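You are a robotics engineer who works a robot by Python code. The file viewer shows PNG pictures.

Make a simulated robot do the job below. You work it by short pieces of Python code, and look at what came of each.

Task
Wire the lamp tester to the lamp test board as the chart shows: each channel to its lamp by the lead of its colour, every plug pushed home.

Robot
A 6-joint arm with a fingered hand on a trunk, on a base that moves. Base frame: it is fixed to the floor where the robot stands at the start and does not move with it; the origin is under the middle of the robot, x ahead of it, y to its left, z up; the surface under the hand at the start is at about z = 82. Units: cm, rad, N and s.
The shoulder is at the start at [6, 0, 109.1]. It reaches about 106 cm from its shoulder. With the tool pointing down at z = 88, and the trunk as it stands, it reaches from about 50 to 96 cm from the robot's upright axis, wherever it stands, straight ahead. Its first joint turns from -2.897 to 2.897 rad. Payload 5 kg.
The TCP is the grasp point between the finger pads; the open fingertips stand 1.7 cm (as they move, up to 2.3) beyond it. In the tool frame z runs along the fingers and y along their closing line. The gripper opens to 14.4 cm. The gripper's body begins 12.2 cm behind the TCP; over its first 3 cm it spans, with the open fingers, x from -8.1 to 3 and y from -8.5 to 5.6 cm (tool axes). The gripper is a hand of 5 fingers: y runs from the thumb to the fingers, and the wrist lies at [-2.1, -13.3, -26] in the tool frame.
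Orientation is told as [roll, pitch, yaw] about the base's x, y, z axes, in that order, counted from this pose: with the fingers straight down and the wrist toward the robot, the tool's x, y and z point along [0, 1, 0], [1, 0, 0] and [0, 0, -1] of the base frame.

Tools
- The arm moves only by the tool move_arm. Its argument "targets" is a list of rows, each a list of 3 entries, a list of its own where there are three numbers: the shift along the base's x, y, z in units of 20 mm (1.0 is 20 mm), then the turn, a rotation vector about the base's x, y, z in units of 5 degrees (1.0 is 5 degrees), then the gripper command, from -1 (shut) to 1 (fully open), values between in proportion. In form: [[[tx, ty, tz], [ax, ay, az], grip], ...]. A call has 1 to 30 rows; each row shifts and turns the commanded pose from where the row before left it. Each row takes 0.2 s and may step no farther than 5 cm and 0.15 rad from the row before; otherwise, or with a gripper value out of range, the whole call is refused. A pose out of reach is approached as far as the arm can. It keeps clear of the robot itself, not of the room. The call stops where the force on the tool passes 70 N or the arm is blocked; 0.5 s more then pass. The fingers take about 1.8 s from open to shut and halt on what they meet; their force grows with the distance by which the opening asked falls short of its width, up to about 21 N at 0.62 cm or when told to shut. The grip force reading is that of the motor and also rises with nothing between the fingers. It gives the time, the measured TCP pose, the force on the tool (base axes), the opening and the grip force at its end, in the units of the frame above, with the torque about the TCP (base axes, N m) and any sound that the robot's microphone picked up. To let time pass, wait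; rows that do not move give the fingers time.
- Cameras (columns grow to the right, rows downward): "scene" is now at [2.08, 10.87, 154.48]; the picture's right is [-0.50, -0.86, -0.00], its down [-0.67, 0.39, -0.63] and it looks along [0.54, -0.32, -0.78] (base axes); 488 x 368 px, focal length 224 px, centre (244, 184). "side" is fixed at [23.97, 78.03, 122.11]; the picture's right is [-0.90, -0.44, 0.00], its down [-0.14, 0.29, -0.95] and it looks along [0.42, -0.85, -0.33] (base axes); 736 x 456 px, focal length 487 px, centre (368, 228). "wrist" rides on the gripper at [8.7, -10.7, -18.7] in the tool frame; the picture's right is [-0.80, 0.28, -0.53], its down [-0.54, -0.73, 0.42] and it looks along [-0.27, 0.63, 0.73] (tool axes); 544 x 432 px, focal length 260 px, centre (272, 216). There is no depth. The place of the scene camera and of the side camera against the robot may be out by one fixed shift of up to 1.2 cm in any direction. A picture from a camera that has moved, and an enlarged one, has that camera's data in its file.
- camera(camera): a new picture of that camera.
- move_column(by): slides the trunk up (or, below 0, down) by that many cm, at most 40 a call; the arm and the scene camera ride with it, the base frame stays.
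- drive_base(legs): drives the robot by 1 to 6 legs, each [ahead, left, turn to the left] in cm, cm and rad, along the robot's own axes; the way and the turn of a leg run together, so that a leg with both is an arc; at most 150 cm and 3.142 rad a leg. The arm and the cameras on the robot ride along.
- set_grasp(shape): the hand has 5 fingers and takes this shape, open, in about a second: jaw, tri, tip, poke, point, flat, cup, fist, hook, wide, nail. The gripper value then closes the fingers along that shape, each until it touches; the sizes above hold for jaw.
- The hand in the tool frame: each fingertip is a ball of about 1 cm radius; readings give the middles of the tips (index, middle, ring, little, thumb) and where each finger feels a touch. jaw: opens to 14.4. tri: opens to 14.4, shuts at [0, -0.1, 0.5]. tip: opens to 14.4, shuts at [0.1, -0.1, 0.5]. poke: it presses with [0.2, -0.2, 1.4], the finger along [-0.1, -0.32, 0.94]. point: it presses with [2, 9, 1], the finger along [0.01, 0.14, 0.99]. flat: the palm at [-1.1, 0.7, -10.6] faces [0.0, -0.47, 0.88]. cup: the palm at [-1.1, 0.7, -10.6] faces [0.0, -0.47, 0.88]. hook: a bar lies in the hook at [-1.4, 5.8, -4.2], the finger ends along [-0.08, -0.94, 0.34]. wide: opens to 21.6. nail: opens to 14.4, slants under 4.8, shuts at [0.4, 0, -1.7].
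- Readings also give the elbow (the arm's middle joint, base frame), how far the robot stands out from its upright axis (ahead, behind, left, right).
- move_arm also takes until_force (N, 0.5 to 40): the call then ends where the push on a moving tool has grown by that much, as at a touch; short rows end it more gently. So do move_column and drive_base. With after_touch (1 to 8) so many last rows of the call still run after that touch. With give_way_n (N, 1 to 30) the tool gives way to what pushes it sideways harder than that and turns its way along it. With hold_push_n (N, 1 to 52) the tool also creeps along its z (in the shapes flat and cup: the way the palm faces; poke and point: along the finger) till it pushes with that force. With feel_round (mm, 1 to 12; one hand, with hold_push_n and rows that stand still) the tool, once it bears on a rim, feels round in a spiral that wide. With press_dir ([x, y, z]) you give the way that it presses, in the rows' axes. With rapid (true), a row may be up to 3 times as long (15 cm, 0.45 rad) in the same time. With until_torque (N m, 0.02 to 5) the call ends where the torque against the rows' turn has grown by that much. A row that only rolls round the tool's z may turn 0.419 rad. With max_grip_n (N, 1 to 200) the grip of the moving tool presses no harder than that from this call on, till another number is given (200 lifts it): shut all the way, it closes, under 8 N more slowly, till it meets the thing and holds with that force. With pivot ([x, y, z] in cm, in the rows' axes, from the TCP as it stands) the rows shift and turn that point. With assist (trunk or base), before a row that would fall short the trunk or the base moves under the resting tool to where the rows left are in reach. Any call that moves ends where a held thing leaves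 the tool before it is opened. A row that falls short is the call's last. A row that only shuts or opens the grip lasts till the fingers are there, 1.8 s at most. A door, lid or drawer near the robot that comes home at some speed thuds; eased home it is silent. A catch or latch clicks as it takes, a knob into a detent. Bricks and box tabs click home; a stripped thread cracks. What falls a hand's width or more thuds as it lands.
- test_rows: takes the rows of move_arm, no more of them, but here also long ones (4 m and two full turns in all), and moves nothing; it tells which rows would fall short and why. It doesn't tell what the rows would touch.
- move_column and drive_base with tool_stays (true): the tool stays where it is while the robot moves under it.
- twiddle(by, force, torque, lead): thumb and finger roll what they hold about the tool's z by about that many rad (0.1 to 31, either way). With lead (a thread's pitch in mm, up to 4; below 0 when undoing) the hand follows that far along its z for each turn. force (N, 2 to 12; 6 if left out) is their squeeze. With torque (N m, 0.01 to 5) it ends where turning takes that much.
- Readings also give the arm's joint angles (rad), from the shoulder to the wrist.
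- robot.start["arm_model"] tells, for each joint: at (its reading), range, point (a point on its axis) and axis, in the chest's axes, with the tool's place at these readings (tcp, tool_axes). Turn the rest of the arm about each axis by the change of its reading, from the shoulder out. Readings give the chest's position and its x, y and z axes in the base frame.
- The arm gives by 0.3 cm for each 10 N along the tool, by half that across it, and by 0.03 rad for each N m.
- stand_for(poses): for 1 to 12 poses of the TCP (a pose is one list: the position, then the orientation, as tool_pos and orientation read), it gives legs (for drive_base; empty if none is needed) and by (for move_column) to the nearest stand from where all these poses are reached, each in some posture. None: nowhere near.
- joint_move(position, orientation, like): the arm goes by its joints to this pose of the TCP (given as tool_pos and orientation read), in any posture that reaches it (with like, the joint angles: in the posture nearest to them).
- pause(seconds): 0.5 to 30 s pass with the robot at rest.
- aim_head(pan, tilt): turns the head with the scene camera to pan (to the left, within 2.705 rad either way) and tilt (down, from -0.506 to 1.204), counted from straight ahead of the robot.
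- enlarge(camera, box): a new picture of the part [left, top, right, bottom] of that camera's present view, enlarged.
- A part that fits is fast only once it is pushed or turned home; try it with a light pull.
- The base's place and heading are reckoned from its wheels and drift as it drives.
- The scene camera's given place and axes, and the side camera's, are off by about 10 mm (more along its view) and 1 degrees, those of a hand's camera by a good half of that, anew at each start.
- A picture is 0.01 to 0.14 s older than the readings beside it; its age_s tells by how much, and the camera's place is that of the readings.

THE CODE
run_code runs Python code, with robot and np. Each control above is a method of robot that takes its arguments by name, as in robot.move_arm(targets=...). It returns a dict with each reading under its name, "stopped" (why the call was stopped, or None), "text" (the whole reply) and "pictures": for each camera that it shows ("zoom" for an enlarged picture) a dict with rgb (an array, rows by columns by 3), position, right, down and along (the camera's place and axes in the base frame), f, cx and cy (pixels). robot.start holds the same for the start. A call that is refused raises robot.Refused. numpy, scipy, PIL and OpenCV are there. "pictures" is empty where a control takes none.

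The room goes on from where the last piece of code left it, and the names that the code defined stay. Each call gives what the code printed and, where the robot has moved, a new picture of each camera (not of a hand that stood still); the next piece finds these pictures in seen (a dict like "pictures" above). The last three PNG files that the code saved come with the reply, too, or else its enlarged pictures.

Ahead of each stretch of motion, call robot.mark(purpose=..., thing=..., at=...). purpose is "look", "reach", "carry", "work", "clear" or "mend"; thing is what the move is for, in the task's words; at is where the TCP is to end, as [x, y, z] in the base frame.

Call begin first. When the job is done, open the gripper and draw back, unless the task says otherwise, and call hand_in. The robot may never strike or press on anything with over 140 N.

Request:
begin()

```text
The code runs in /workdir/runs/start0.
clock: 0.0
tool_pos: [39.99, -31.5, 115.01]
orientation: [0.001, 0.0, 0.002]
contact_force: [0.1, 0.2, 0.5]
wrist_torque: [0.0, -0.02, -0.02]
gripper_width: 14.38
grasp_force: 0.0
shape: jaw
fingertips: [[1.0, 8.15, 0.55], [-1.61, 8.23, 0.59], [-3.95, 8.31, 0.03], [-6.12, 8.0, -2.57], [0.02, -8.32, 0.27]]
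joint angles: [1.019, -0.157, 0.0, 1.908, 0.251, 1.295, -1.585]
elbow: [5.08, 1.46, 144.44]
trunk travel left (down, up): [-50.0, 9.0]
robot x, y, heading: [-0.16, 0.03, -0.001]
stands out: [50.8, 31.9, 31.9, 40.4]
chest position: [0.03, -0.11, 109.13]
chest axes: [[1.0, 0.0, -0.0002], [0.0, 1.0, 0.0003], [0.0002, -0.0003, 1.0]]
head pan, tilt: [-0.525, 0.892]
at 0 s; pictures: scene, wrist, side
```

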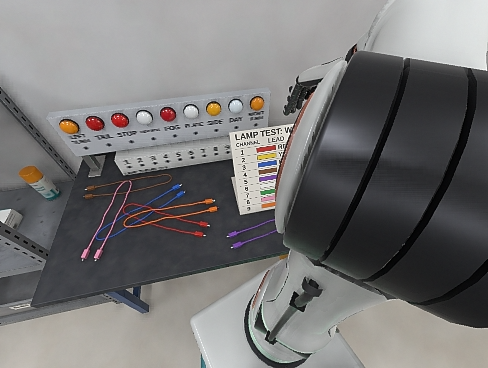

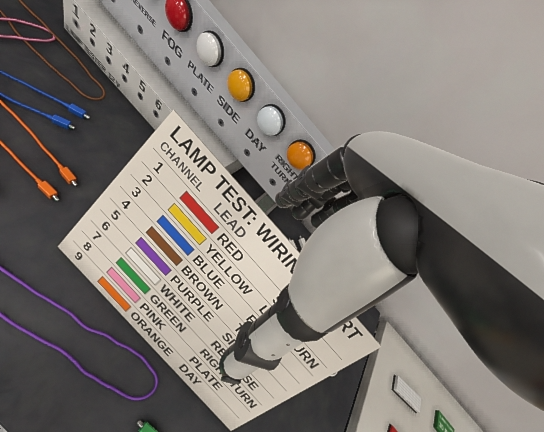

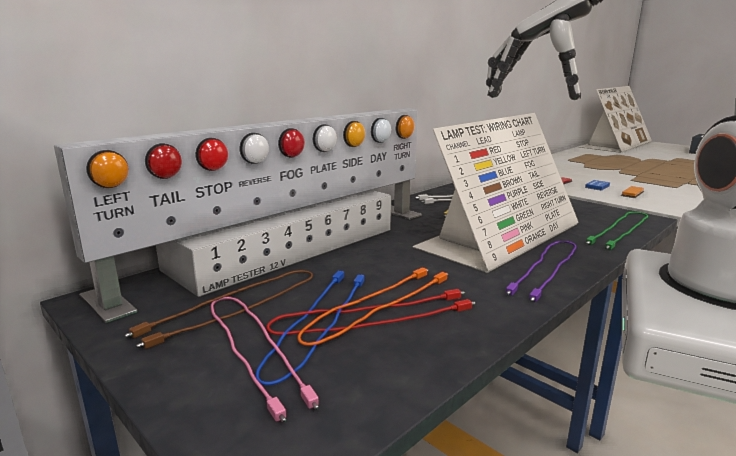

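```python
import numpy as np, json
from PIL import Image
print({k:(v if k not in('pictures','text') else None) for k,v in robot.start.items()})
for k,p in robot.start['pictures'].items():
    print(k,{a:b for a,b in p.items() if a!='rgb'})
def save(p,name):
    Image.fromarray(np.asarray(p['rgb']).astype(np.uint8)).save(name)
r=robot.enlarge(camera='side',box=[420,100,600,280]); save(r['pictures']['zoom'],'a.png'); print(r['text'])
r=robot.enlarge(camera='side',box=[40,90,440,340]); save(r['pictures']['zoom'],'b.png')
r=robot.enlarge(camera='side',box=[400,140,700,340]); save(r['pictures']['zoom'],'c.png')
```

```text
{'stopped': None, 'text': None, 'clock': 0.0, 'tool_pos': [39.99, -31.5, 115.01], 'orientation': [0.001, 0.0, 0.002], 'contact_force': [0.1, 0.2, 0.5], 'wrist_torque': [0.0, -0.02, -0.02], 'gripper_width': 14.38, 'grasp_force': 0.0, 'shape': 'jaw', 'fingertips': [[1.0, 8.15, 0.55], [-1.61, 8.23, 0.59], [-3.95, 8.31, 0.03], [-6.12, 8.0, -2.57], [0.02, -8.32, 0.27]], 'joint angles': [1.019, -0.157, 0.0, 1.908, 0.251, 1.295, -1.585], 'elbow': [5.08, 1.46, 144.44], 'trunk travel left (down, up)': [-50.0, 9.0], 'robot x, y, heading': [-0.16, 0.03, -0.001], 'stands out': [50.8, 31.9, 31.9, 40.4], 'chest position': [0.03, -0.11, 109.13], 'chest axes': [[1.0, 0.0, -0.0002], [0.0, 1.0, 0.0003], [0.0002, -0.0003, 1.0]], 'head pan, tilt': [-0.525, 0.892], 'pictures': None, 'arm_model': {'at': [1.0191, -0.15638, 0.0, 1.90817, 0.25098, 1.29521, -1.58493], 'range': [[-2.86234, 2.86234], [-1.46608, 2.05949], [0.0, 0.0], [0.03491, 2.56563], [-2.86234, 2.86234], [-2.86234, 2.86234], [-3.00197, 3.00197]], 'point': [[5.98, 0.03, -17.14], [5.98, 0.03, 0.03], [5.11, 1.44, 10.51], [5.11, 1.44, 35.58], [12.25, -10.16, 37.07], [26.63, -33.53, 32.05], [30.85, -33.53, 26.46]], 'axis':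 [[0.0002, -0.0003, -1.0], [0.8517, 0.5241, 0.0], [0.0, 0.0, 0.0], [0.8517, 0.5241, 0.0], [0.5156, -0.8378, -0.1798], [0.9925, -0.0124, 0.1217], [0.6019, -0.0004, -0.7986]], 'slides': [False, False, False, False, False, False, False], 'tcp': [39.97, -31.41, 6.03], 'tool_axes': [[0.0002, 1.0, -0.0004], [1.0, -0.0002, 0.0001], [0.0001, -0.0004, -1.0]]}}
scene {'position': array([  2.08,  10.87, 154.48]), 'right': array([-5.017e-01, -8.650e-01, -2.000e-04]), 'down': array([-0.673 ,  0.3905, -0.6282]), 'along': array([ 0.5435, -0.315 , -0.7781]), 'f': 223.6, 'cx': 244.0, 'cy': 184.0, 'age_s': 0.035}
wrist {'position': array([ 29.29, -22.75, 133.74]), 'right': array([ 0.2847, -0.7963,  0.5337]), 'down': array([-0.7257, -0.5428, -0.4228]), 'along': array([ 0.6264, -0.267 , -0.7324]), 'f': 259.6, 'cx': 272.0, 'cy': 216.0, 'age_s': 0.03}
side {'position': array([ 23.97,  78.03, 122.11]), 'right': array([-0.8965, -0.443 ,  0.    ]), 'down': array([-0.1441,  0.2916, -0.9456]), 'along': array([ 0.419 , -0.8478, -0.3253]), 'f': 487.3, 'cx': 368.0, 'cy': 228.0, 'age_s': 0.036}
2.53 times; it has an f, cx and cy of its own
at 0 s; pictures: a.png, b.png, c.png
```

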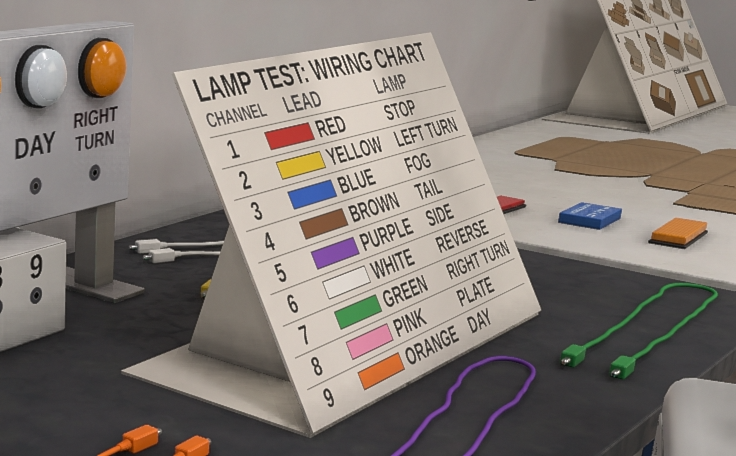

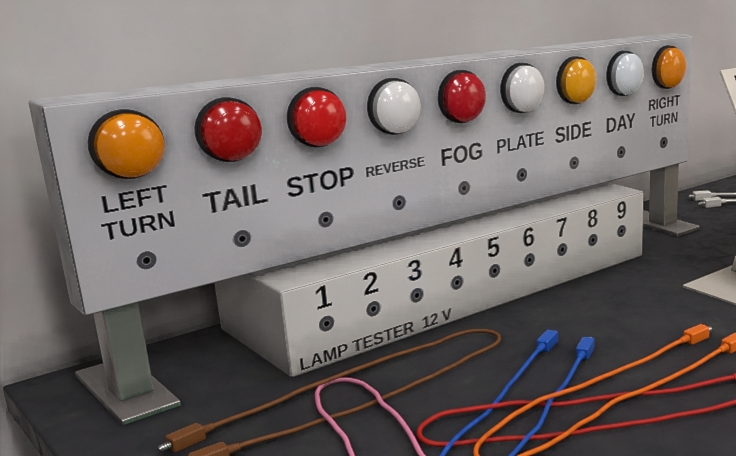

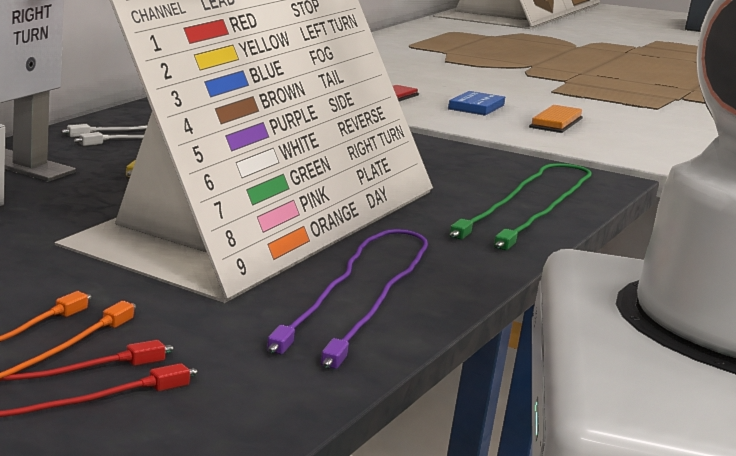

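```python
r=robot.enlarge(camera='scene',box=[30,80,290,276]); save(r['pictures']['zoom'],'a.png'); print(r['text']); print({a:b for a,b in r['pictures']['zoom'].items() if a!='rgb'}, r['pictures']['zoom']['rgb'].shape)
r=robot.enlarge(camera='side',box=[240,360,340,440]); save(r['pictures']['zoom'],'b.png');print(r['text'])
r=robot.enlarge(camera='wrist',box=[0,90,120,210]); save(r['pictures']['zoom'],'c.png');print(r['text'])
```

```text
1.88 times; it has an f, cx and cy of its own
{'position': array([  2.08,  10.87, 154.48]), 'right': array([-5.017e-01, -8.650e-01, -2.000e-04]), 'down': array([-0.673 ,  0.3905, -0.6282]), 'along': array([ 0.5435, -0.315 , -0.7781]), 'f': 419.6, 'cx': 401.7, 'cy': 195.3, 'age_s': 0.035} (368, 488, 3)
5.70 times; it has an f, cx and cy of its own
3.60 times; it has an f, cx and cy of its own
at 0 s; pictures: a.png, b.png, c.png
```

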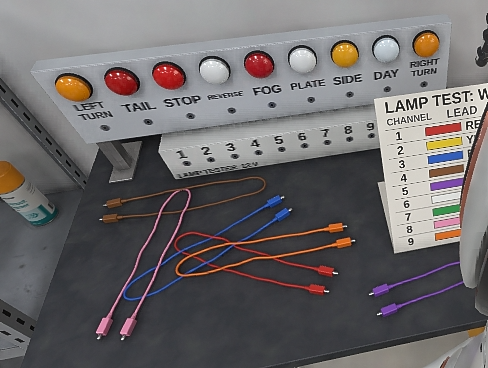

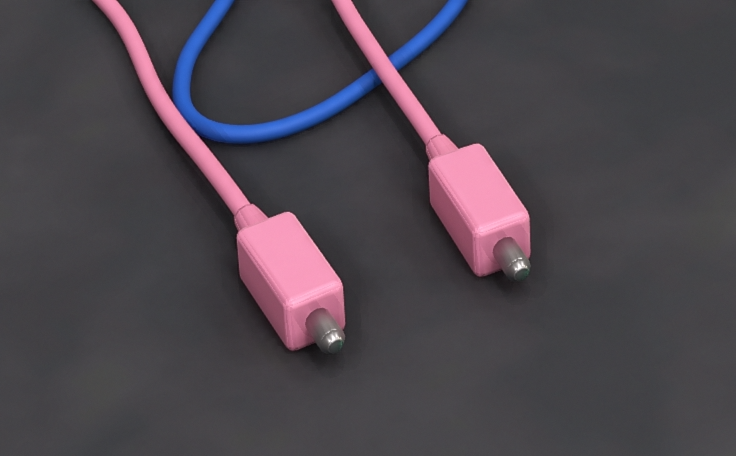

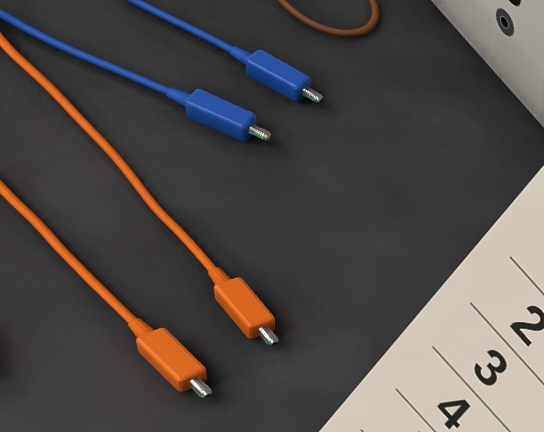

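```python
import cv2, pickle
from scipy.spatial.transform import Rotation as Rot
from scipy.optimize import least_squares
np.set_printoptions(precision=3,suppress=True,linewidth=160)
SIZE={'scene':(488,368),'side':(736,456),'wrist':(544,432)}
def cam_of(p): return {k:(np.array(p[k],float) if k in('position','right','down','along') else p[k]) for k in('position','right','down','along','f','cx','cy')}
def ray(c,u,v):
    d=c['along']+c['right']*(u-c['cx'])/c['f']+c['down']*(v-c['cy'])/c['f']; return d/np.linalg.norm(d)
def proj(c,P):
    q=np.asarray(P,float)-c['position']; z=q@c['along']
    return np.stack([c['cx']+c['f']*(q@c['right'])/z, c['cy']+c['f']*(q@c['down'])/z],-1)
def onz(c,u,v,z):
    d=ray(c,u,v); return c['position']+d*(z-c['position'][2])/d[2]
def tri(obs):
    A=np.zeros((3,3));b=np.zeros(3)
    for c,u,v in obs:
        d=ray(c,u,v);M=np.eye(3)-np.outer(d,d);A+=M;b+=M@c['position']
    P=np.linalg.solve(A,b)
    return P,[np.linalg.norm(np.cross(P-c['position'],ray(c,u,v))) for c,u,v in obs]
def mosaic(cam,box,S=4):
    """stitched picture at scale S; returns dict like a picture"""
    W,H=SIZE[cam]; tw,th=int(W/S),int(H/S)
    base=robot.camera(camera=cam)['pictures'][cam]
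    l,t,rr,b=box
    out=np.zeros((int((b-t)*S),int((rr-l)*S),3),np.uint8)
    c=cam_of(base); c['f']=base['f']*S; c['cx']=(base['cx']-l)*S; c['cy']=(base['cy']-t)*S
    ys=list(range(t,b,th-2)); xs=list(range(l,rr,tw-2))
    for y in ys:
        for x in xs:
            x0=min(x,W-tw);y0=min(y,H-th)
            z=robot.enlarge(camera=cam,box=[x0,y0,x0+tw,y0+th])['pictures']['zoom']
            k=c['f']/z['f']
            # pixel centre convention: continuous coords, pixel i covers i..i+1
            M=np.array([[k,0,c['cx']-k*z['cx']+0.5*k-0.5],[0,k,c['cy']-k*z['cy']+0.5*k-0.5]])
            im=np.asarray(z['rgb']).astype(np.uint8)
            w=cv2.warpAffine(im,M,(out.shape[1],out.shape[0]),flags=cv2.INTER_LINEAR,borderMode=cv2.BORDER_REPLICATE)
            m=cv2.warpAffine(np.ones(im.shape[:2],np.uint8),M,(out.shape[1],out.shape[0]),flags=cv2.INTER_NEAREST)
            out[m>0]=w[m>0]
    c['rgb']=out
    return c
import time
t0=time.time()
M0={}
M0['scene']=mosaic('scene',[20,80,300,310],5)
M0['side']=mosaic('side',[30,90,700,440],3)
M0['wrist']=mosaic('wrist',[0,0,544,432],3)
print(time.time()-t0)
for k in M0: save(M0[k],k+'0.png'); print(M0[k]['rgb'].shape)
```

```text
33.380759477615356
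(1150, 1400, 3)
(1050, 2010, 3)
(1296, 1632, 3)
at 0 s; pictures: scene0.png, wrist0.png
```

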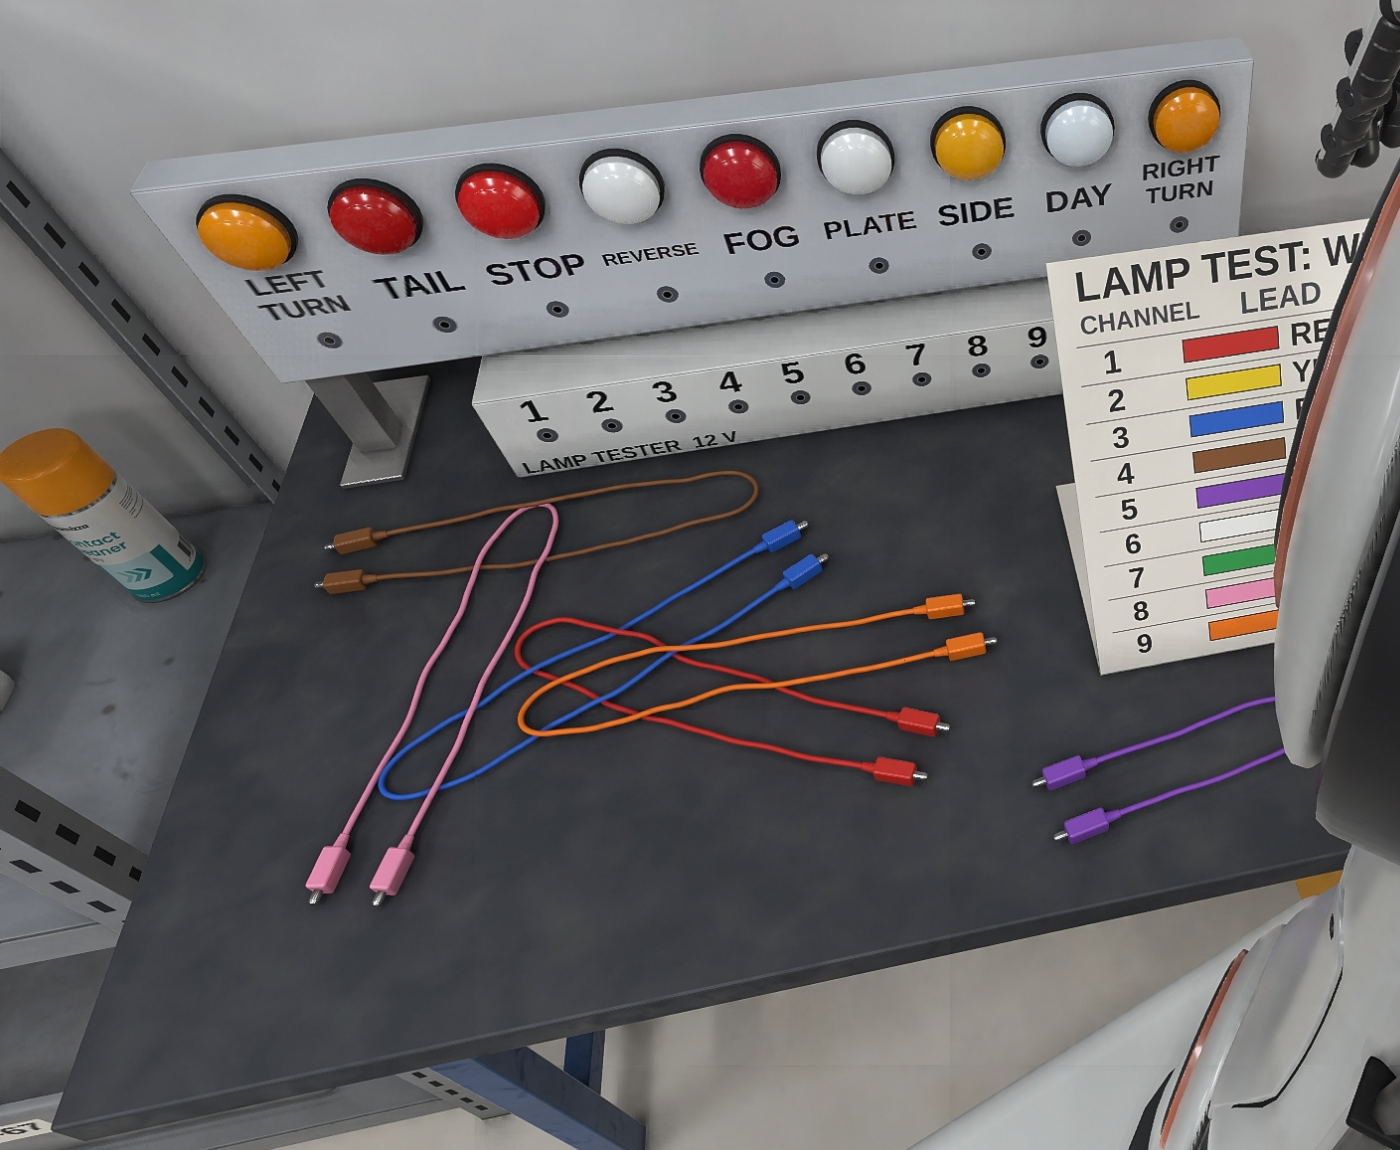

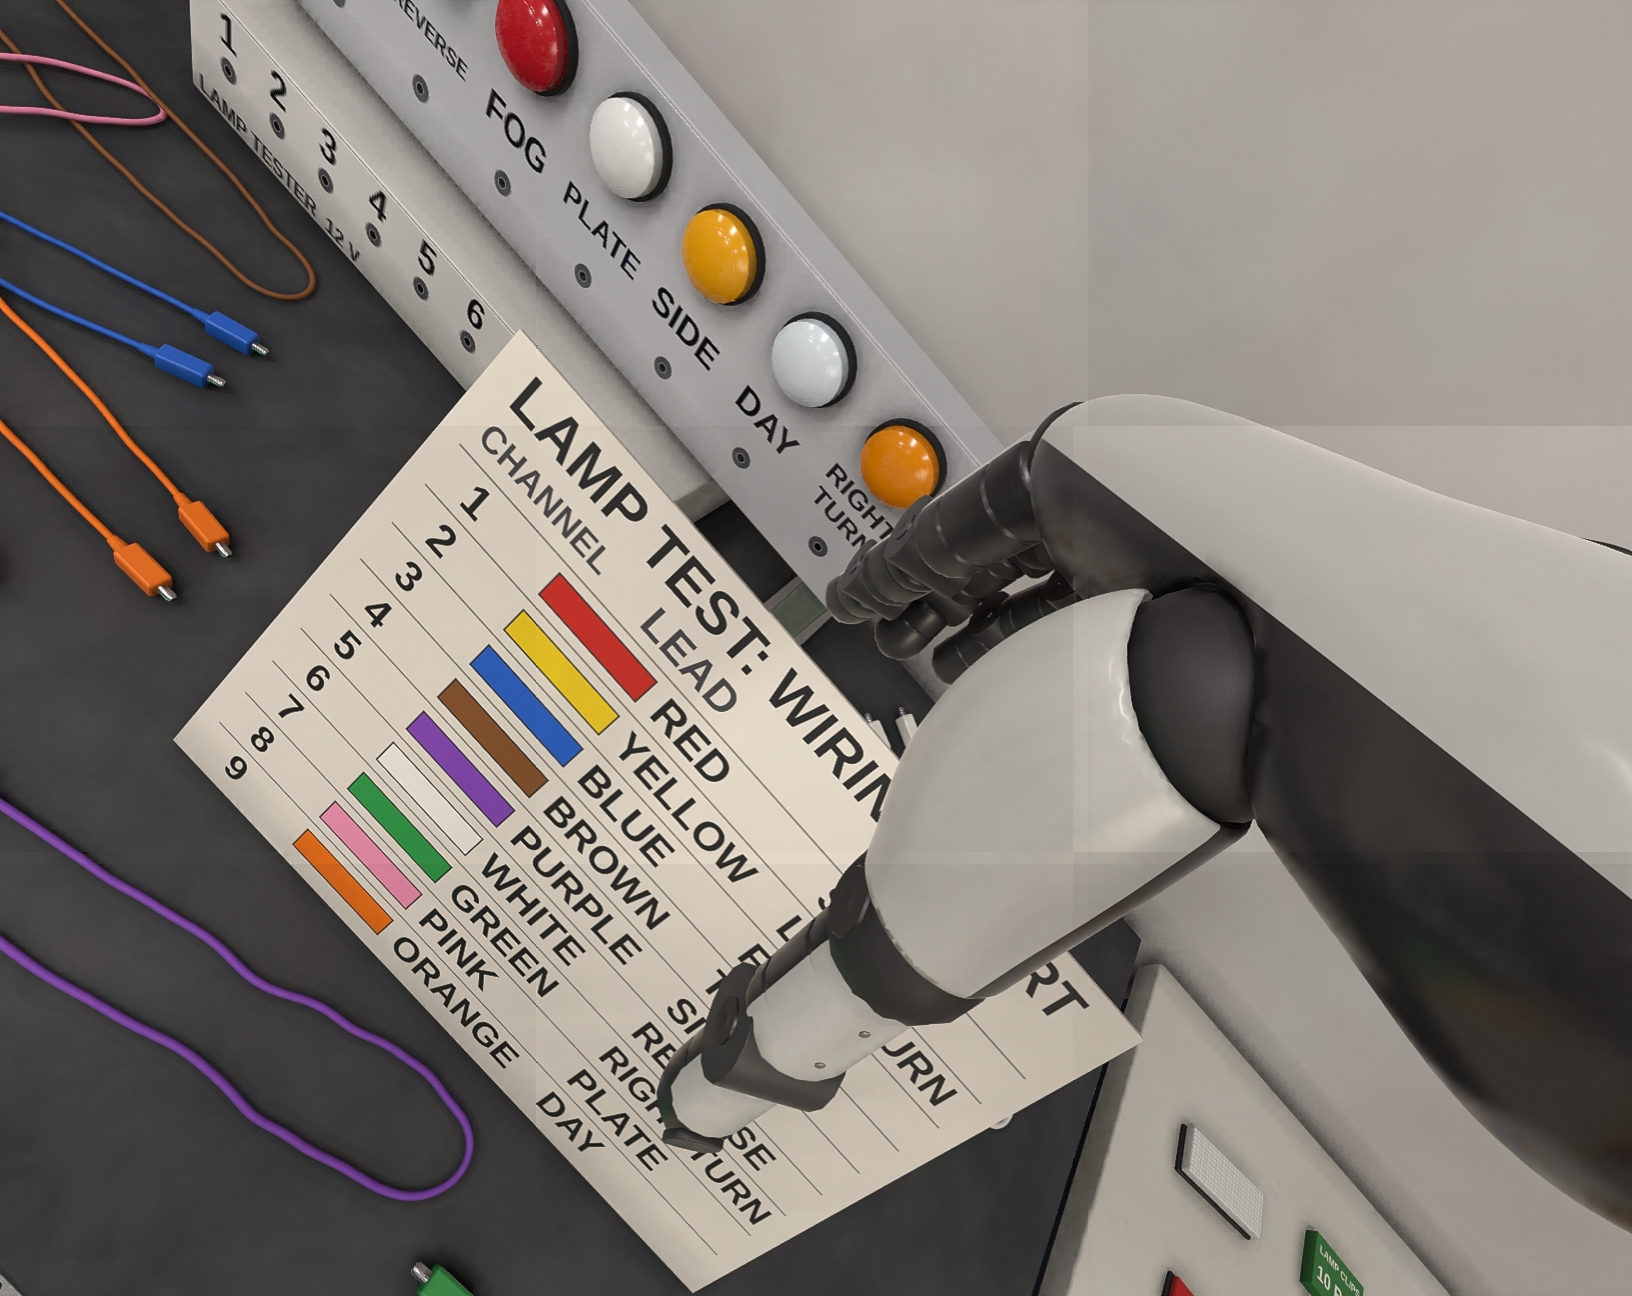

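View /workdir/runs/start0/side0.png

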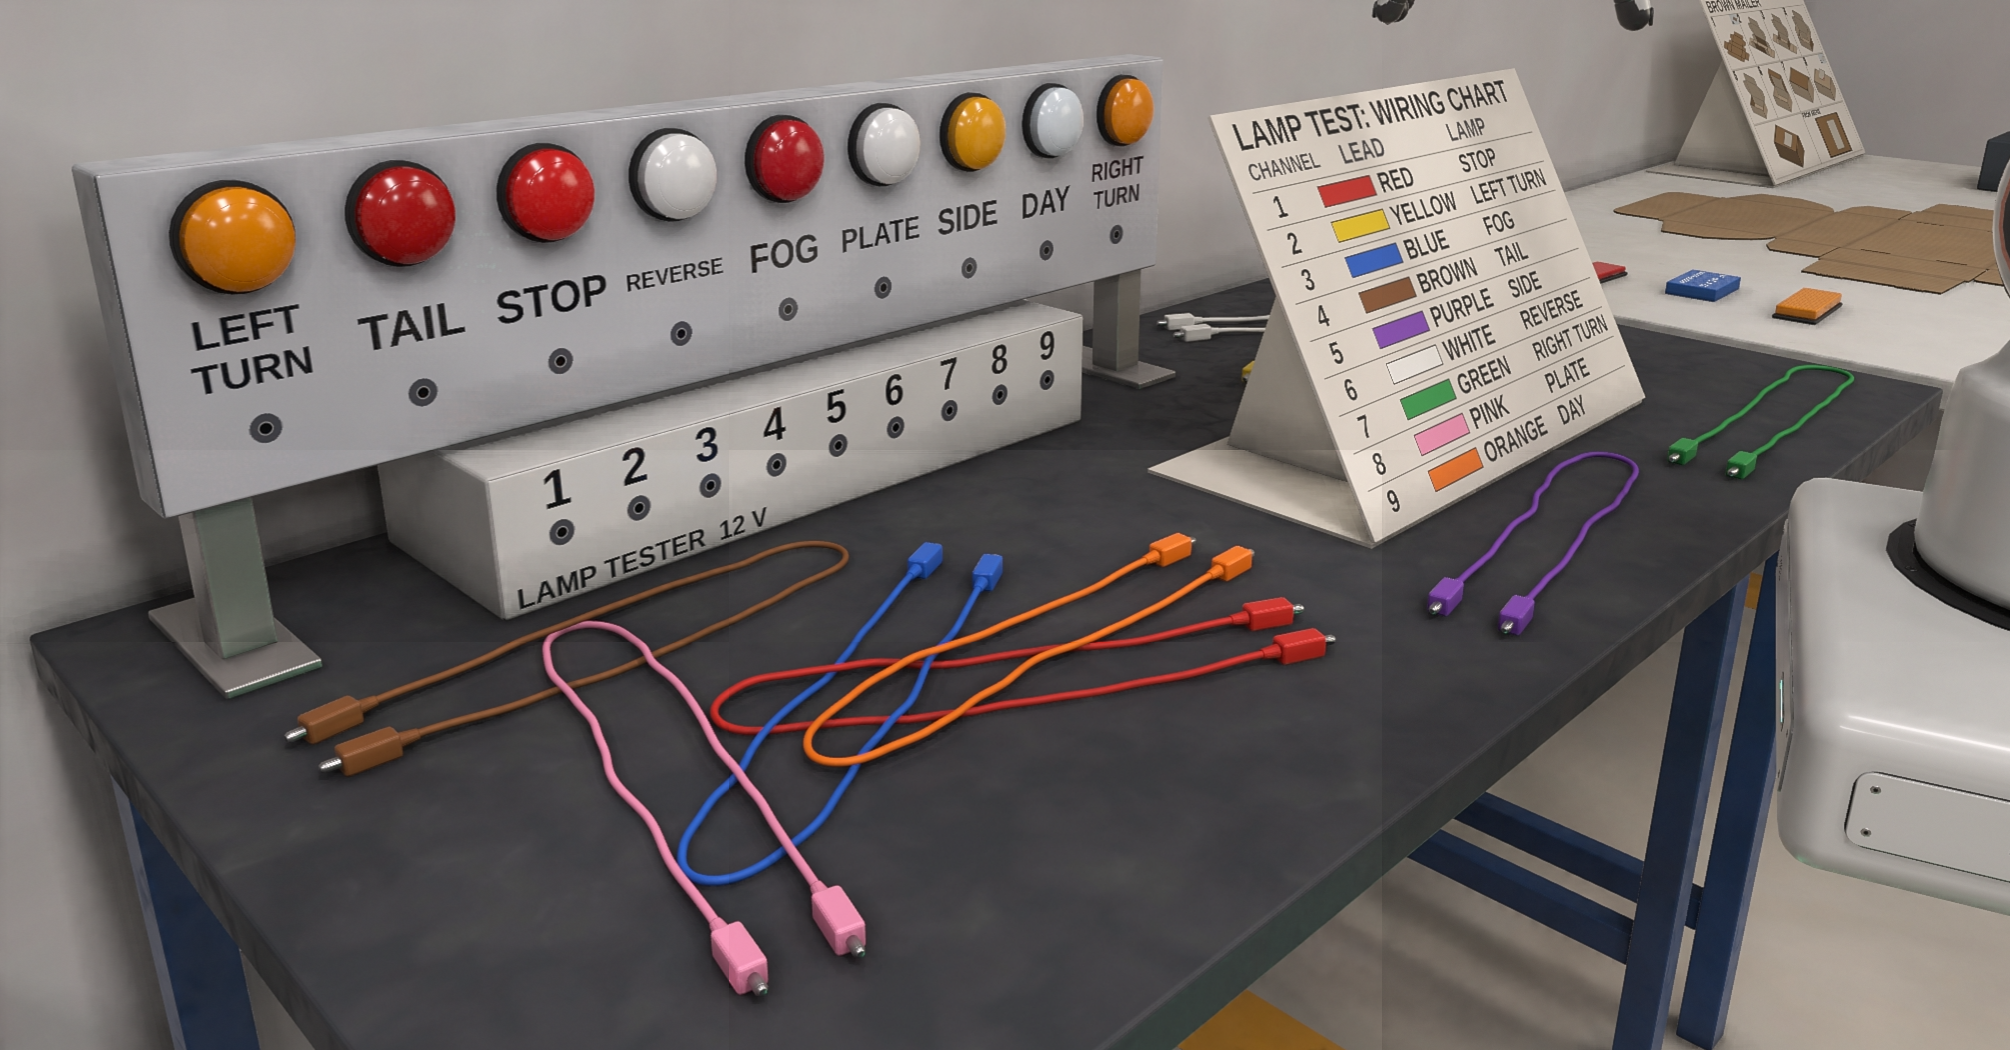

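```python
def refine_socket(im,u,v,R=16):
    g=cv2.cvtColor(im,cv2.COLOR_RGB2GRAY).astype(float)
    x0,y0=int(u-R),int(v-R)
    sub=g[max(y0,0):y0+2*R+1,max(x0,0):x0+2*R+1]
    bg=np.percentile(sub,80)
    m=(sub<bg*0.68).astype(np.uint8)
    m=cv2.morphologyEx(m,cv2.MORPH_CLOSE,np.ones((3,3),np.uint8))
    cs,_=cv2.findContours(m,cv2.RETR_EXTERNAL,cv2.CHAIN_APPROX_NONE)
    best=None
    for c in cs:
        if len(c)<12: continue
        mm=cv2.moments(c)
        if mm['m00']<20: continue
        cx,cy=mm['m10']/mm['m00'],mm['m01']/mm['m00']
        d=np.hypot(cx+max(x0,0)-u,cy+max(y0,0)-v)
        if best is None or d<best[0]: best=(d,cx+max(x0,0)+0.5,cy+max(y0,0)+0.5,cv2.fitEllipse(c)[1])
    return best[1:]
sc_L=[(329,340),(444,324),(557,309),(667,294),(774,279),(879,265),(981,251),(1081,238),(1179,224)]
sc_T=[(547,435),(612,425),(675,416),(738,406),(800,397),(861,388),(921,379),(981,370),(1039,361)]
sd_L=[(265,428),(422,392),(560,361),(681,333),(788,309),(883,287),(969,268),(1046,250),(1116,234)]
sd_T=[(561,531),(638,507),(710,485),(776,464),(838,445),(895,427),(949,410),(999,394),(1047,379)]
wr_L=[None,None,None,(420,88),(502,183),(583,275),(662,367),(741,457),(818,546)]
wr_T=[(228,70),(277,126),(325,180),(373,234),(420,288),(467,341),None,None,None]
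OBS0={}
for nm,a,b,c in (('L',sc_L,sd_L,wr_L),('T',sc_T,sd_T,wr_T)):
    for i in range(9):
        o={}
        for cam,l in (('scene',a),('side',b),('wrist',c)):
            if l[i] is None: continue
            u,v,e=refine_socket(M0[cam]['rgb'],*l[i],R=20 if cam=='side' else 16); o[cam]=(u,v)
        OBS0[nm+str(i+1)]=o
        P,res=tri([(M0[k],*o[k]) for k in o])
        print(nm,i+1,P,np.array(res), tri([(M0[k],*o[k]) for k in ('scene','side')])[0])
```

```text
L 1 [89.638 31.292 96.357] [0.679 0.679] [89.638 31.292 96.357]
L 2 [87.182 23.259 96.291] [0.681 0.681] [87.182 23.259 96.291]
L 3 [84.679 15.159 96.243] [0.679 0.679] [84.679 15.159 96.243]
L 4 [83.197  6.28  95.753] [1.098 0.655 0.636] [82.145  7.056 96.206]
L 5 [80.422 -1.787 95.805] [0.999 0.635 0.532] [79.582 -1.059 96.178]
L 6 [77.664 -9.788 95.873] [0.896 0.612 0.423] [77.03  -9.151 96.158]
L 7 [ 74.831 -17.829  95.978] [0.8   0.591 0.315] [ 74.387 -17.317  96.176]
L 8 [ 72.04  -25.792  96.066] [0.722 0.572 0.217] [ 71.762 -25.434  96.178]
L 9 [ 69.251 -33.688  96.172] [0.647 0.55  0.117] [ 69.133 -33.539  96.199]
T 1 [82.364 19.364 87.104] [1.327 0.67  0.811] [81.064 20.079 87.731]
T 2 [80.709 14.474 87.12 ] [1.272 0.662 0.752] [79.55  15.185 87.68 ]
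T 3 [79.041  9.58  87.151] [1.211 0.649 0.691] [78.015 10.276 87.648]
T 4 [77.378  4.696 87.187] [1.155 0.638 0.63 ] [76.476  5.368 87.623]
T 5 [75.71  -0.174 87.233] [1.093 0.619 0.569] [74.931  0.455 87.602]
T 6 [74.032 -5.049 87.267] [1.045 0.616 0.508] [73.368 -4.471 87.575]
T 7 [71.787 -9.377 87.552] [0.75 0.75] [71.787 -9.377 87.552]
T 8 [ 70.208 -14.297  87.548] [0.734 0.734] [ 70.208 -14.297  87.548]
T 9 [ 68.625 -19.198  87.543] [0.722 0.722] [ 68.625 -19.198  87.543]
at 0 s; pictures: none, as the robot has not moved
```

```python
pts={ # name: scene, side, wrist
'tester_tl':((473,403),(488,481),None),
'tester_bl':((519,476),(507,618),(193,83)),
'board_tl':((133,191),(98,176),None),
'board_bl':((283,382),(166,516),None),
'board_tr':((1252,59),(1162,59),None),
'chart_tl':((1047,263),(1211,115),(520,330)),
'chart_bl':((1101,674),(1374,543),(174,739)),
'chart_tr':(None,(1515,69),(1141,1039)),
'chart_br':(None,(1644,398),(693,1292)),
'chart_back':((1056,486),(1149,469),None),
'foot_fl':((341,485),(227,693),None),
'foot_fr':((403,477),(321,661),None),
'pinkA':((314,899),(762,989),None),
'pinkB':((378,900),(859,951),None),
'brownA':((326,547),(288,736),None),
'brownB':((316,584),(322,766),None),
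'redA':((948,728),(1302,608),None),
'redB':((926,776),(1334,638),None),
'purA':((1035,782),(1434,608),None),
'purB':((1056,836),(1507,628),None),
'orA':((974,603),(1195,540),(228,554)),
'orB':((996,640),(1253,549),(173,598)),
'blA':((806,524),None,(267,352)),
'blB':((826,557),None,(223,383)),
'whA':(None,(1159,324),(900,709)),
'whB':(None,(1174,334),(867,715)),
'grA':(None,(1672,457),(416,1270)),
}
for k,v in pts.items():
    OBS0[k]={c:p for c,p in zip(('scene','side','wrist'),v) if p is not None}
def adj(c,x):
    R=Rot.from_rotvec(x[3:]).as_matrix(); d={k:v for k,v in c.items()}
    d['position']=c['position']+x[:3]
    for k in('right','down','along'): d[k]=R@c[k]
    return d
names=list(OBS0)
P0=np.array([tri([(M0[k],*o[k]) for k in o])[0] for o in OBS0.values()])
def f(x):
    cs={k:adj(M0[k],x[6*i:6*i+6]) for i,k in enumerate(('scene','side','wrist'))}
    P=x[18:].reshape(-1,3); r=[]
    for n,p in zip(names,P):
        w=2.0 if n[0] in 'LT' and len(n)==2 else 0.5
        for k,uv in OBS0[n].items(): r+=list(w*(proj(cs[k],p)-uv))
    for i,(sp,sr) in enumerate(((0.9,0.012),(0.9,0.012),(0.4,0.007))):
        r+=list(x[6*i:6*i+3]/sp)+list(x[6*i+3:6*i+6]/sr)
    return np.array(r)
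s=least_squares(f,np.r_[np.zeros(18),P0.ravel()])
print(s.x[:18].reshape(3,6), np.sqrt(np.mean(s.fun**2)))
PW=dict(zip(names,s.x[18:].reshape(-1,3)))
C0={k:adj(M0[k],s.x[6*i:6*i+6]) for i,k in enumerate(('scene','side','wrist'))}
d=PW['L1']-PW['L9']; ang=np.arctan2(-d[0],d[1]); print(np.degrees(ang),np.linalg.norm(d)/8,np.linalg.norm(PW['T1']-PW['T9'])/8)
RB=Rot.from_euler('z',ang).as_matrix(); OB=PW['T5'].copy(); OB[2]=0
for n in names: print(n,PW[n],RB.T@(PW[n]-OB))
for nm,c,uv in (('bench fl','scene',(53,1128)),('bench front','scene',(1340,852)),('bench bl','side',(31,635)),('bench fr','side',(1941,390)),('bench br','wrist',(1140,940))):
    p=onz(C0[c],*uv,82); print(nm,p,RB.T@(p-OB))
print('robot',RB.T@(-OB))
```

```text
[[ 1.151  0.113 -1.052  0.003 -0.012 -0.008]
 [ 0.572  0.516  0.298  0.007  0.013  0.001]
 [-0.34  -0.124  0.149 -0.003 -0.     0.008]] 0.2558692645550807
-18.502670973153673 8.558054183865597 5.172911539960191
L1 [92.141 30.911 95.239] [ 5.017 34.23  95.239]
L2 [89.438 22.81  95.223] [ 5.025 25.69  95.223]
L3 [86.722 14.669 95.213] [ 5.033 17.107 95.213]
L4 [84.012  6.544 95.204] [ 5.041  8.542 95.204]
L5 [81.295 -1.578 95.189] [ 5.042 -0.022 95.189]
L6 [78.604 -9.657 95.178] [ 5.054 -8.537 95.178]
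L7 [ 75.846 -17.812  95.192] [  5.026 -17.146  95.192]
L8 [ 73.132 -25.928  95.18 ] [  5.029 -25.703  95.18 ]
L9 [ 70.413 -34.015  95.184] [  5.017 -34.235  95.184]
T1 [83.089 19.674 86.59 ] [-0.    20.701 86.59 ]
T2 [81.452 14.768 86.576] [ 0.004 15.529 86.576]
T3 [79.803  9.853 86.574] [ 0.    10.345 86.574]
T4 [78.164  4.943 86.571] [ 0.004  5.169 86.571]
T5 [76.52   0.043 86.576] [ 0.     0.    86.576]
T6 [74.872 -4.872 86.564] [-0.003 -5.184 86.564]
T7 [73.227 -9.774 86.552] [ -0.007 -10.354  86.552]
T8 [ 71.579 -14.678  86.556] [ -0.014 -15.528  86.556]
T9 [ 69.934 -19.562  86.556] [ -0.024 -20.682  86.556]
tester_tl [84.541 23.415 90.951] [ 0.189 24.709 90.951]
tester_bl [84.317 23.434 82.4  ] [-0.029 24.657 82.4  ]
board_tl [ 94.141  35.837 109.306] [  5.351  39.536 109.306]
board_bl [94.009 35.96  91.748] [ 5.187 39.611 91.748]
board_tr [ 68.987 -39.245 109.289] [  5.324 -39.647 109.289]
chart_tl [ 55.874 -14.209 108.616] [-15.056 -20.067 108.616]
chart_bl [41.645 -9.332 82.828] [-30.097 -19.958  82.828]
chart_tr [ 42.578 -53.488 108.602] [-15.2   -61.535 108.602]
chart_br [ 28.346 -48.934  82.8  ] [-30.141 -61.733  82.8  ]
chart_back [ 59.647 -15.389  82.509] [-11.104 -19.989  82.509]
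foot_fl [90.848 36.614 82.594] [ 1.982 39.228 82.594]
foot_fr [89.386 31.987 82.507] [ 2.063 34.376 82.507]
pinkA [52.769 42.392 83.046] [-35.962  32.623  83.046]
pinkB [50.642 38.877 82.998] [-36.864  28.615  82.998]
brownA [83.9   38.385 82.956] [-5.169 38.702 82.956]
brownB [80.191 39.477 82.995] [-9.033 38.561 82.995]
redA [43.181  2.213 83.055] [-32.305  -8.522  83.055]
redB [40.539  5.089 83.124] [-35.723  -6.634  83.124]
purA [36.265 -1.121 83.178] [-37.805 -13.879  83.178]
purB [32.078 -0.498 83.202] [-41.973 -14.617  83.202]
orA [52.11  -4.12  82.976] [-21.828 -11.694  82.976]
orB [48.138 -4.058 83.146] [-25.614 -12.896  83.146]
blA [66.459  4.226 82.75 ] [-10.868   0.774  82.75 ]
blB [62.313  4.069 82.843] [-14.751  -0.691  82.843]
whA [ 72.704 -51.358  82.601] [ 12.693 -49.954  82.601]
whB [ 69.914 -48.254  82.72 ] [  9.062 -47.897  82.72 ]
grA [ 25.304 -34.067  83.191] [-37.744 -48.6    83.191]
bench fl [46.639 57.354 82.   ] [-46.524  44.866  82.   ]
bench front [ 22.019 -16.373  82.   ] [-46.474 -32.863  82.   ]
bench bl [107.33   36.799  82.   ] [17.553 44.634 82.   ]
bench fr [  5.35  -66.082  82.   ] [-46.507 -85.292  82.   ]
bench br [ 66.292 -85.174  82.   ] [ 17.344 -84.057  82.   ]
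robot [-72.551 -24.324   0.   ]
at 0 s; pictures: none, as the robot has not moved
```

```python
def zoom(cam,box):
    z=robot.enlarge(camera=cam,box=[float(b) for b in box])['pictures']['zoom']
    c=cam_of(z); c['rgb']=np.asarray(z['rgb']).astype(np.uint8); return c
XC={k:s.x[6*i:6*i+6].copy() for i,k in enumerate(('scene','side','wrist'))}
def up(im,k): return cv2.resize(im,None,fx=k,fy=k,interpolation=cv2.INTER_CUBIC)
z1=adj(zoom('side',[235,365,335,427]),XC['side']); Image.fromarray(up(z1['rgb'],2)).save('a.png')
z2=adj(zoom('side',[115,300,215,362]),XC['side']); Image.fromarray(up(z2['rgb'],2)).save('b.png')
z3=mosaic('side',[460,0,736,200],4); save(z3,'c.png')
print({k:v for k,v in z1.items() if k!='rgb'},z1['rgb'].shape)
print({k:v for k,v in z2.items() if k!='rgb'})
```

```text
{'position': array([ 24.542,  78.546, 122.408]), 'right': array([-0.896, -0.444,  0.009]), 'down': array([-0.157,  0.298, -0.941]), 'along': array([ 0.415, -0.845, -0.337]), 'f': 3584.4, 'cx': 978.5, 'cy': -1007.6} (456, 736, 3)
{'position': array([ 24.542,  78.546, 122.408]), 'right': array([-0.896, -0.444,  0.009]), 'down': array([-0.157,  0.298, -0.941]), 'along': array([ 0.415, -0.845, -0.337]), 'f': 3584.4, 'cx': 1861.0, 'cy': -529.5}
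at 0 s; pictures: a.png, b.png, c.png
```

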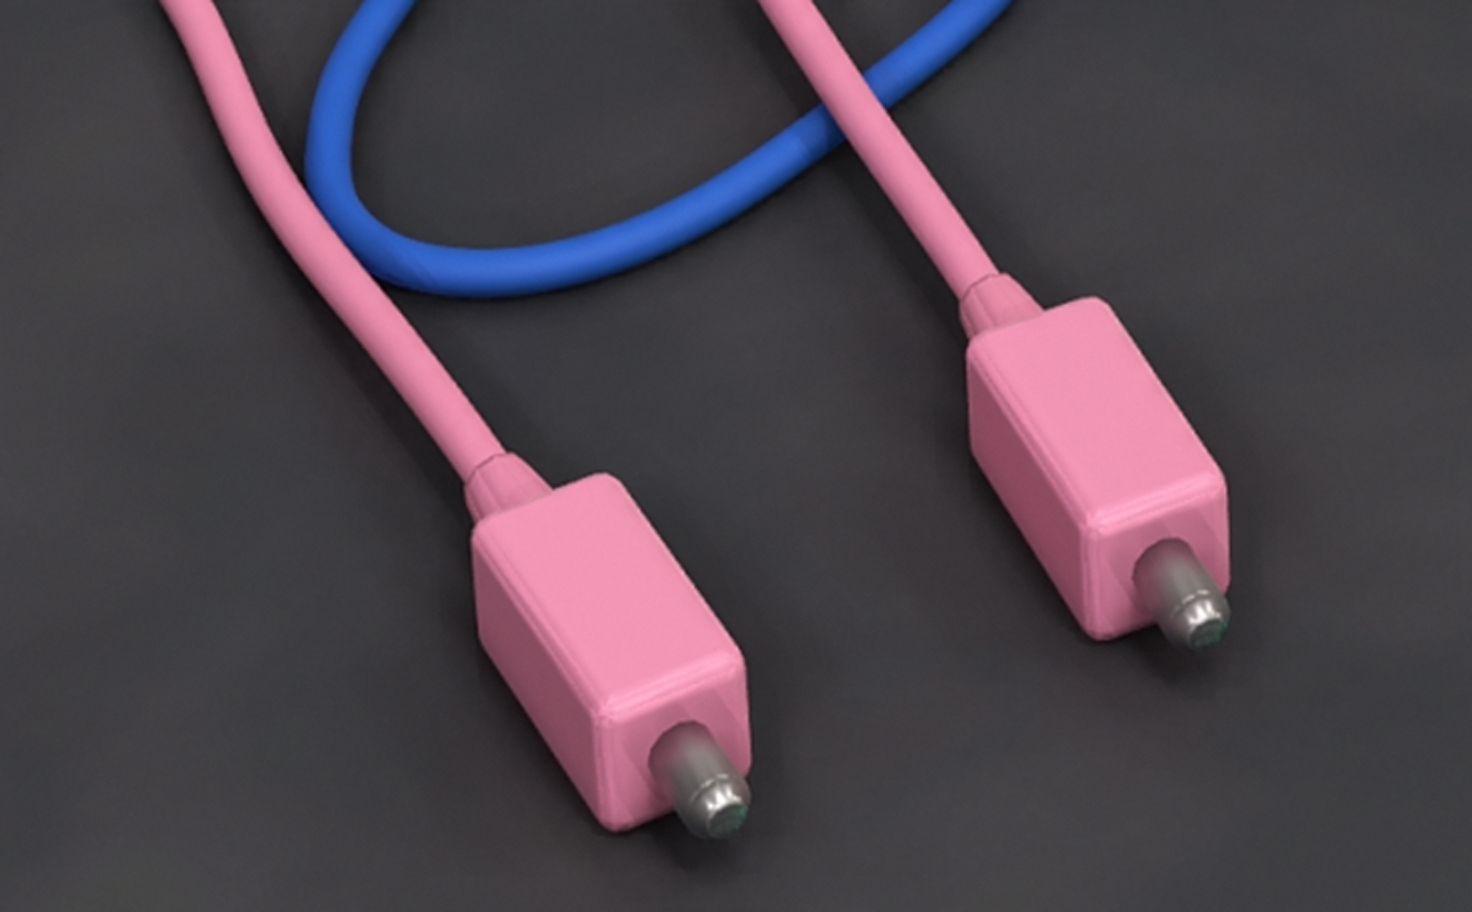

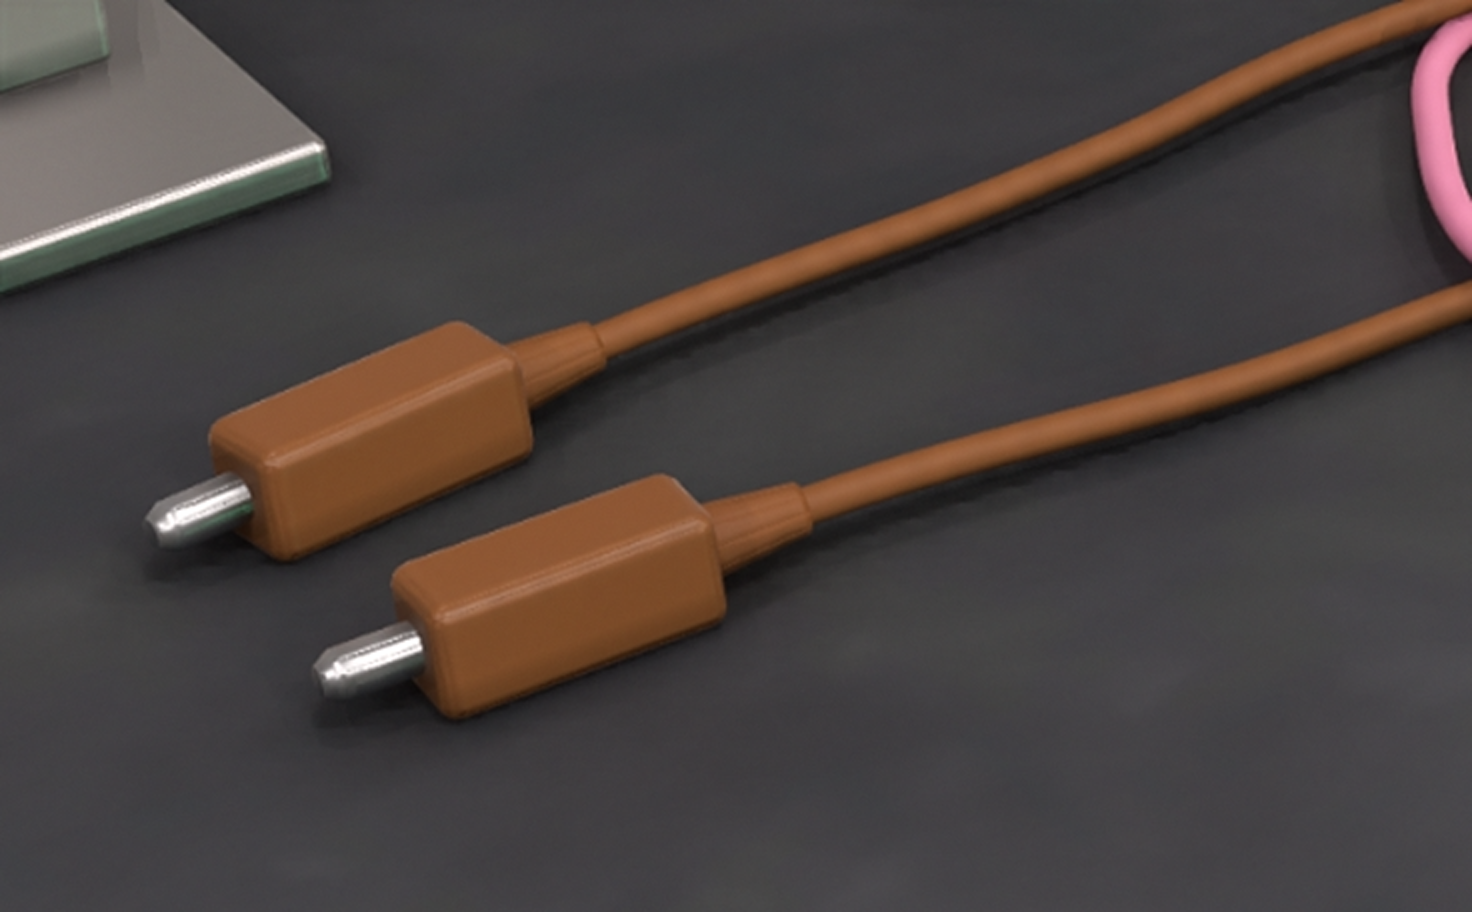

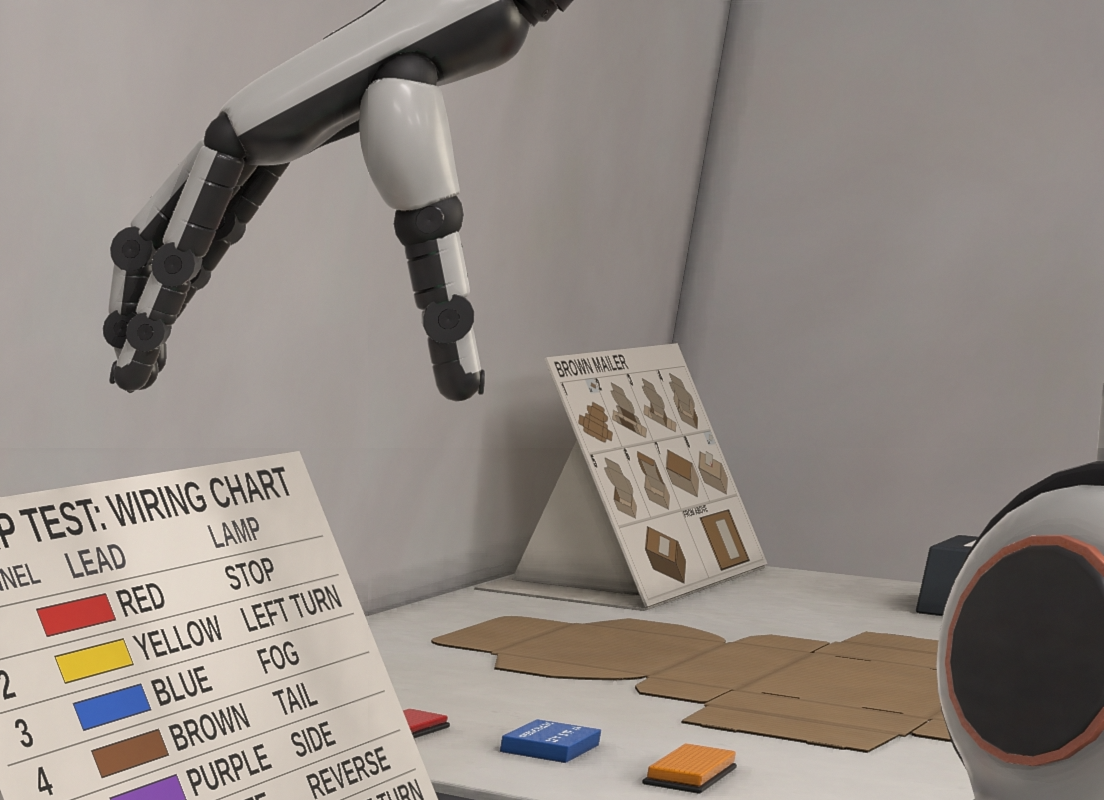

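```python
def fitbox(c,obs,x0,zt=82.2):
    def f(x):
        px,py,yaw,L,W,H,PL=x
        R=Rot.from_euler('z',yaw).as_matrix(); r=[]
        for (a,b,cc,pl),uv in obs:
            P=np.array([px,py,zt+H/2])+R@np.array([a*L/2+pl*PL,b*W/2,cc*H/2])
            r+=list(proj(c,P)-np.array(uv)/2)
        return r
    s=least_squares(f,x0); return s.x,np.abs(s.fun).max()
print(fitbox(z1,[((-1,-1,1,0),(614,470)),((-1,1,1,0),(472,527)),((1,-1,1,0),(746,657)),((1,1,1,0),(602,714)),((1,1,-1,0),(608,836)),((1,-1,-1,0),(752,770)),((-1,1,-1,0),(479,645)),((1,0,0,1),(730,819))][::1],[55,42,3,3,-1.4,1.4,1.2]))
print(fitbox(z2,[((1,-1,1,0),(390,572)),((-1,-1,1,0),(668,472)),((-1,1,1,0),(716,522)),((1,1,1,0),(436,614)),((1,1,-1,0),(452,722)),((-1,1,-1,0),(728,614)),((1,0,0,1),(320,682))],[80,37,1.3,3,1.4,1.4,1.2]))
AM=robot.start['arm_model']
Q0=np.array(AM['at']);AP=np.array(AM['point']);AX=np.array(AM['axis']);QR=np.array(AM['range'])
TCP0=np.array(AM['tcp']);RT0=np.array(AM['tool_axes']).T
RREF=np.array([[0,1,0],[1,0,0],[0,0,-1.]]).T
def R_of(o): return Rot.from_euler('xyz',o).as_matrix()@RREF
def o_of(R): return Rot.from_matrix(R@RREF.T).as_euler('xyz')
def fk(q,full=False):
    R=np.eye(3);t=np.zeros(3);pts=[];axs=[]
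    for i in range(7):
        pts.append(R@AP[i]+t);axs.append(R@AX[i])
        if i==2: continue
        Ri=Rot.from_rotvec(AX[i]/np.linalg.norm(AX[i])*(q[i]-Q0[i])).as_matrix()
        t=t+R@(AP[i]-Ri@AP[i]);R=R@Ri
    if full: return R@TCP0+t,R@RT0,np.array(pts),np.array(axs)
    return R@TCP0+t,R@RT0
def ik(p,R,q):
    q=np.array(q,float).copy()
    for it in range(60):
        pp,RR,pts,axs=fk(q,True)
        e=np.r_[p-pp,20*Rot.from_matrix(R@RR.T).as_rotvec()]
        if np.linalg.norm(e)<0.01: break
        J=np.array([np.r_[np.cross(axs[i],pp-pts[i]),20*axs[i]] for i in range(7)]).T
        dq=J.T@np.linalg.solve(J@J.T+0.5*np.eye(6),e)
        m=np.abs(dq).max()
        if m>0.3: dq*=0.3/m
        q=np.clip(q+dq,QR[:,0],QR[:,1])
    return q,np.linalg.norm(e)
print(fk(np.zeros(7),True))
print(RT0.T@AX[6], RT0.T@(AP[5]-TCP0))
print([m for m in dir(robot) if not m.startswith('_')])
```

```text
(array([54.77 , 41.102,  2.616,  2.595, -1.238,  1.156,  0.991]), np.float64(1.761672746920226))
(array([79.549, 37.308,  1.209,  2.701,  1.166,  1.131,  0.96 ]), np.float64(2.8702180455761663))
(array([ 10.99 ,   2.201, 105.237]), array([[ 0.   , -0.799,  0.602],
       [ 1.   ,  0.   ,  0.   ],
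       [-0.   ,  0.602,  0.799]]), array([[  5.98 ,   0.03 , -17.14 ],
       [  5.983,   0.035,   0.03 ],
       [  5.98 ,   0.037,  10.64 ],
       [  9.889,   0.044,  35.404],
       [  5.973,   0.05 ,  48.535],
       [  5.975,   0.057,  76.43 ],
       [  5.978,   0.065,  83.434]]), array([[ 0.   , -0.   , -1.   ],
       [ 0.   ,  1.   , -0.   ],
       [ 0.   ,  0.   ,  0.   ],
       [ 0.   ,  1.   , -0.   ],
       [-0.   ,  0.   ,  1.   ],
       [-0.   ,  0.866,  0.5  ],
       [-0.   ,  0.   ,  1.   ]]))
[0.    0.602 0.799] [ -2.133 -13.337 -26.02 ]
['Refused', 'start']
at 0 s; pictures: none, as the robot has not moved
```

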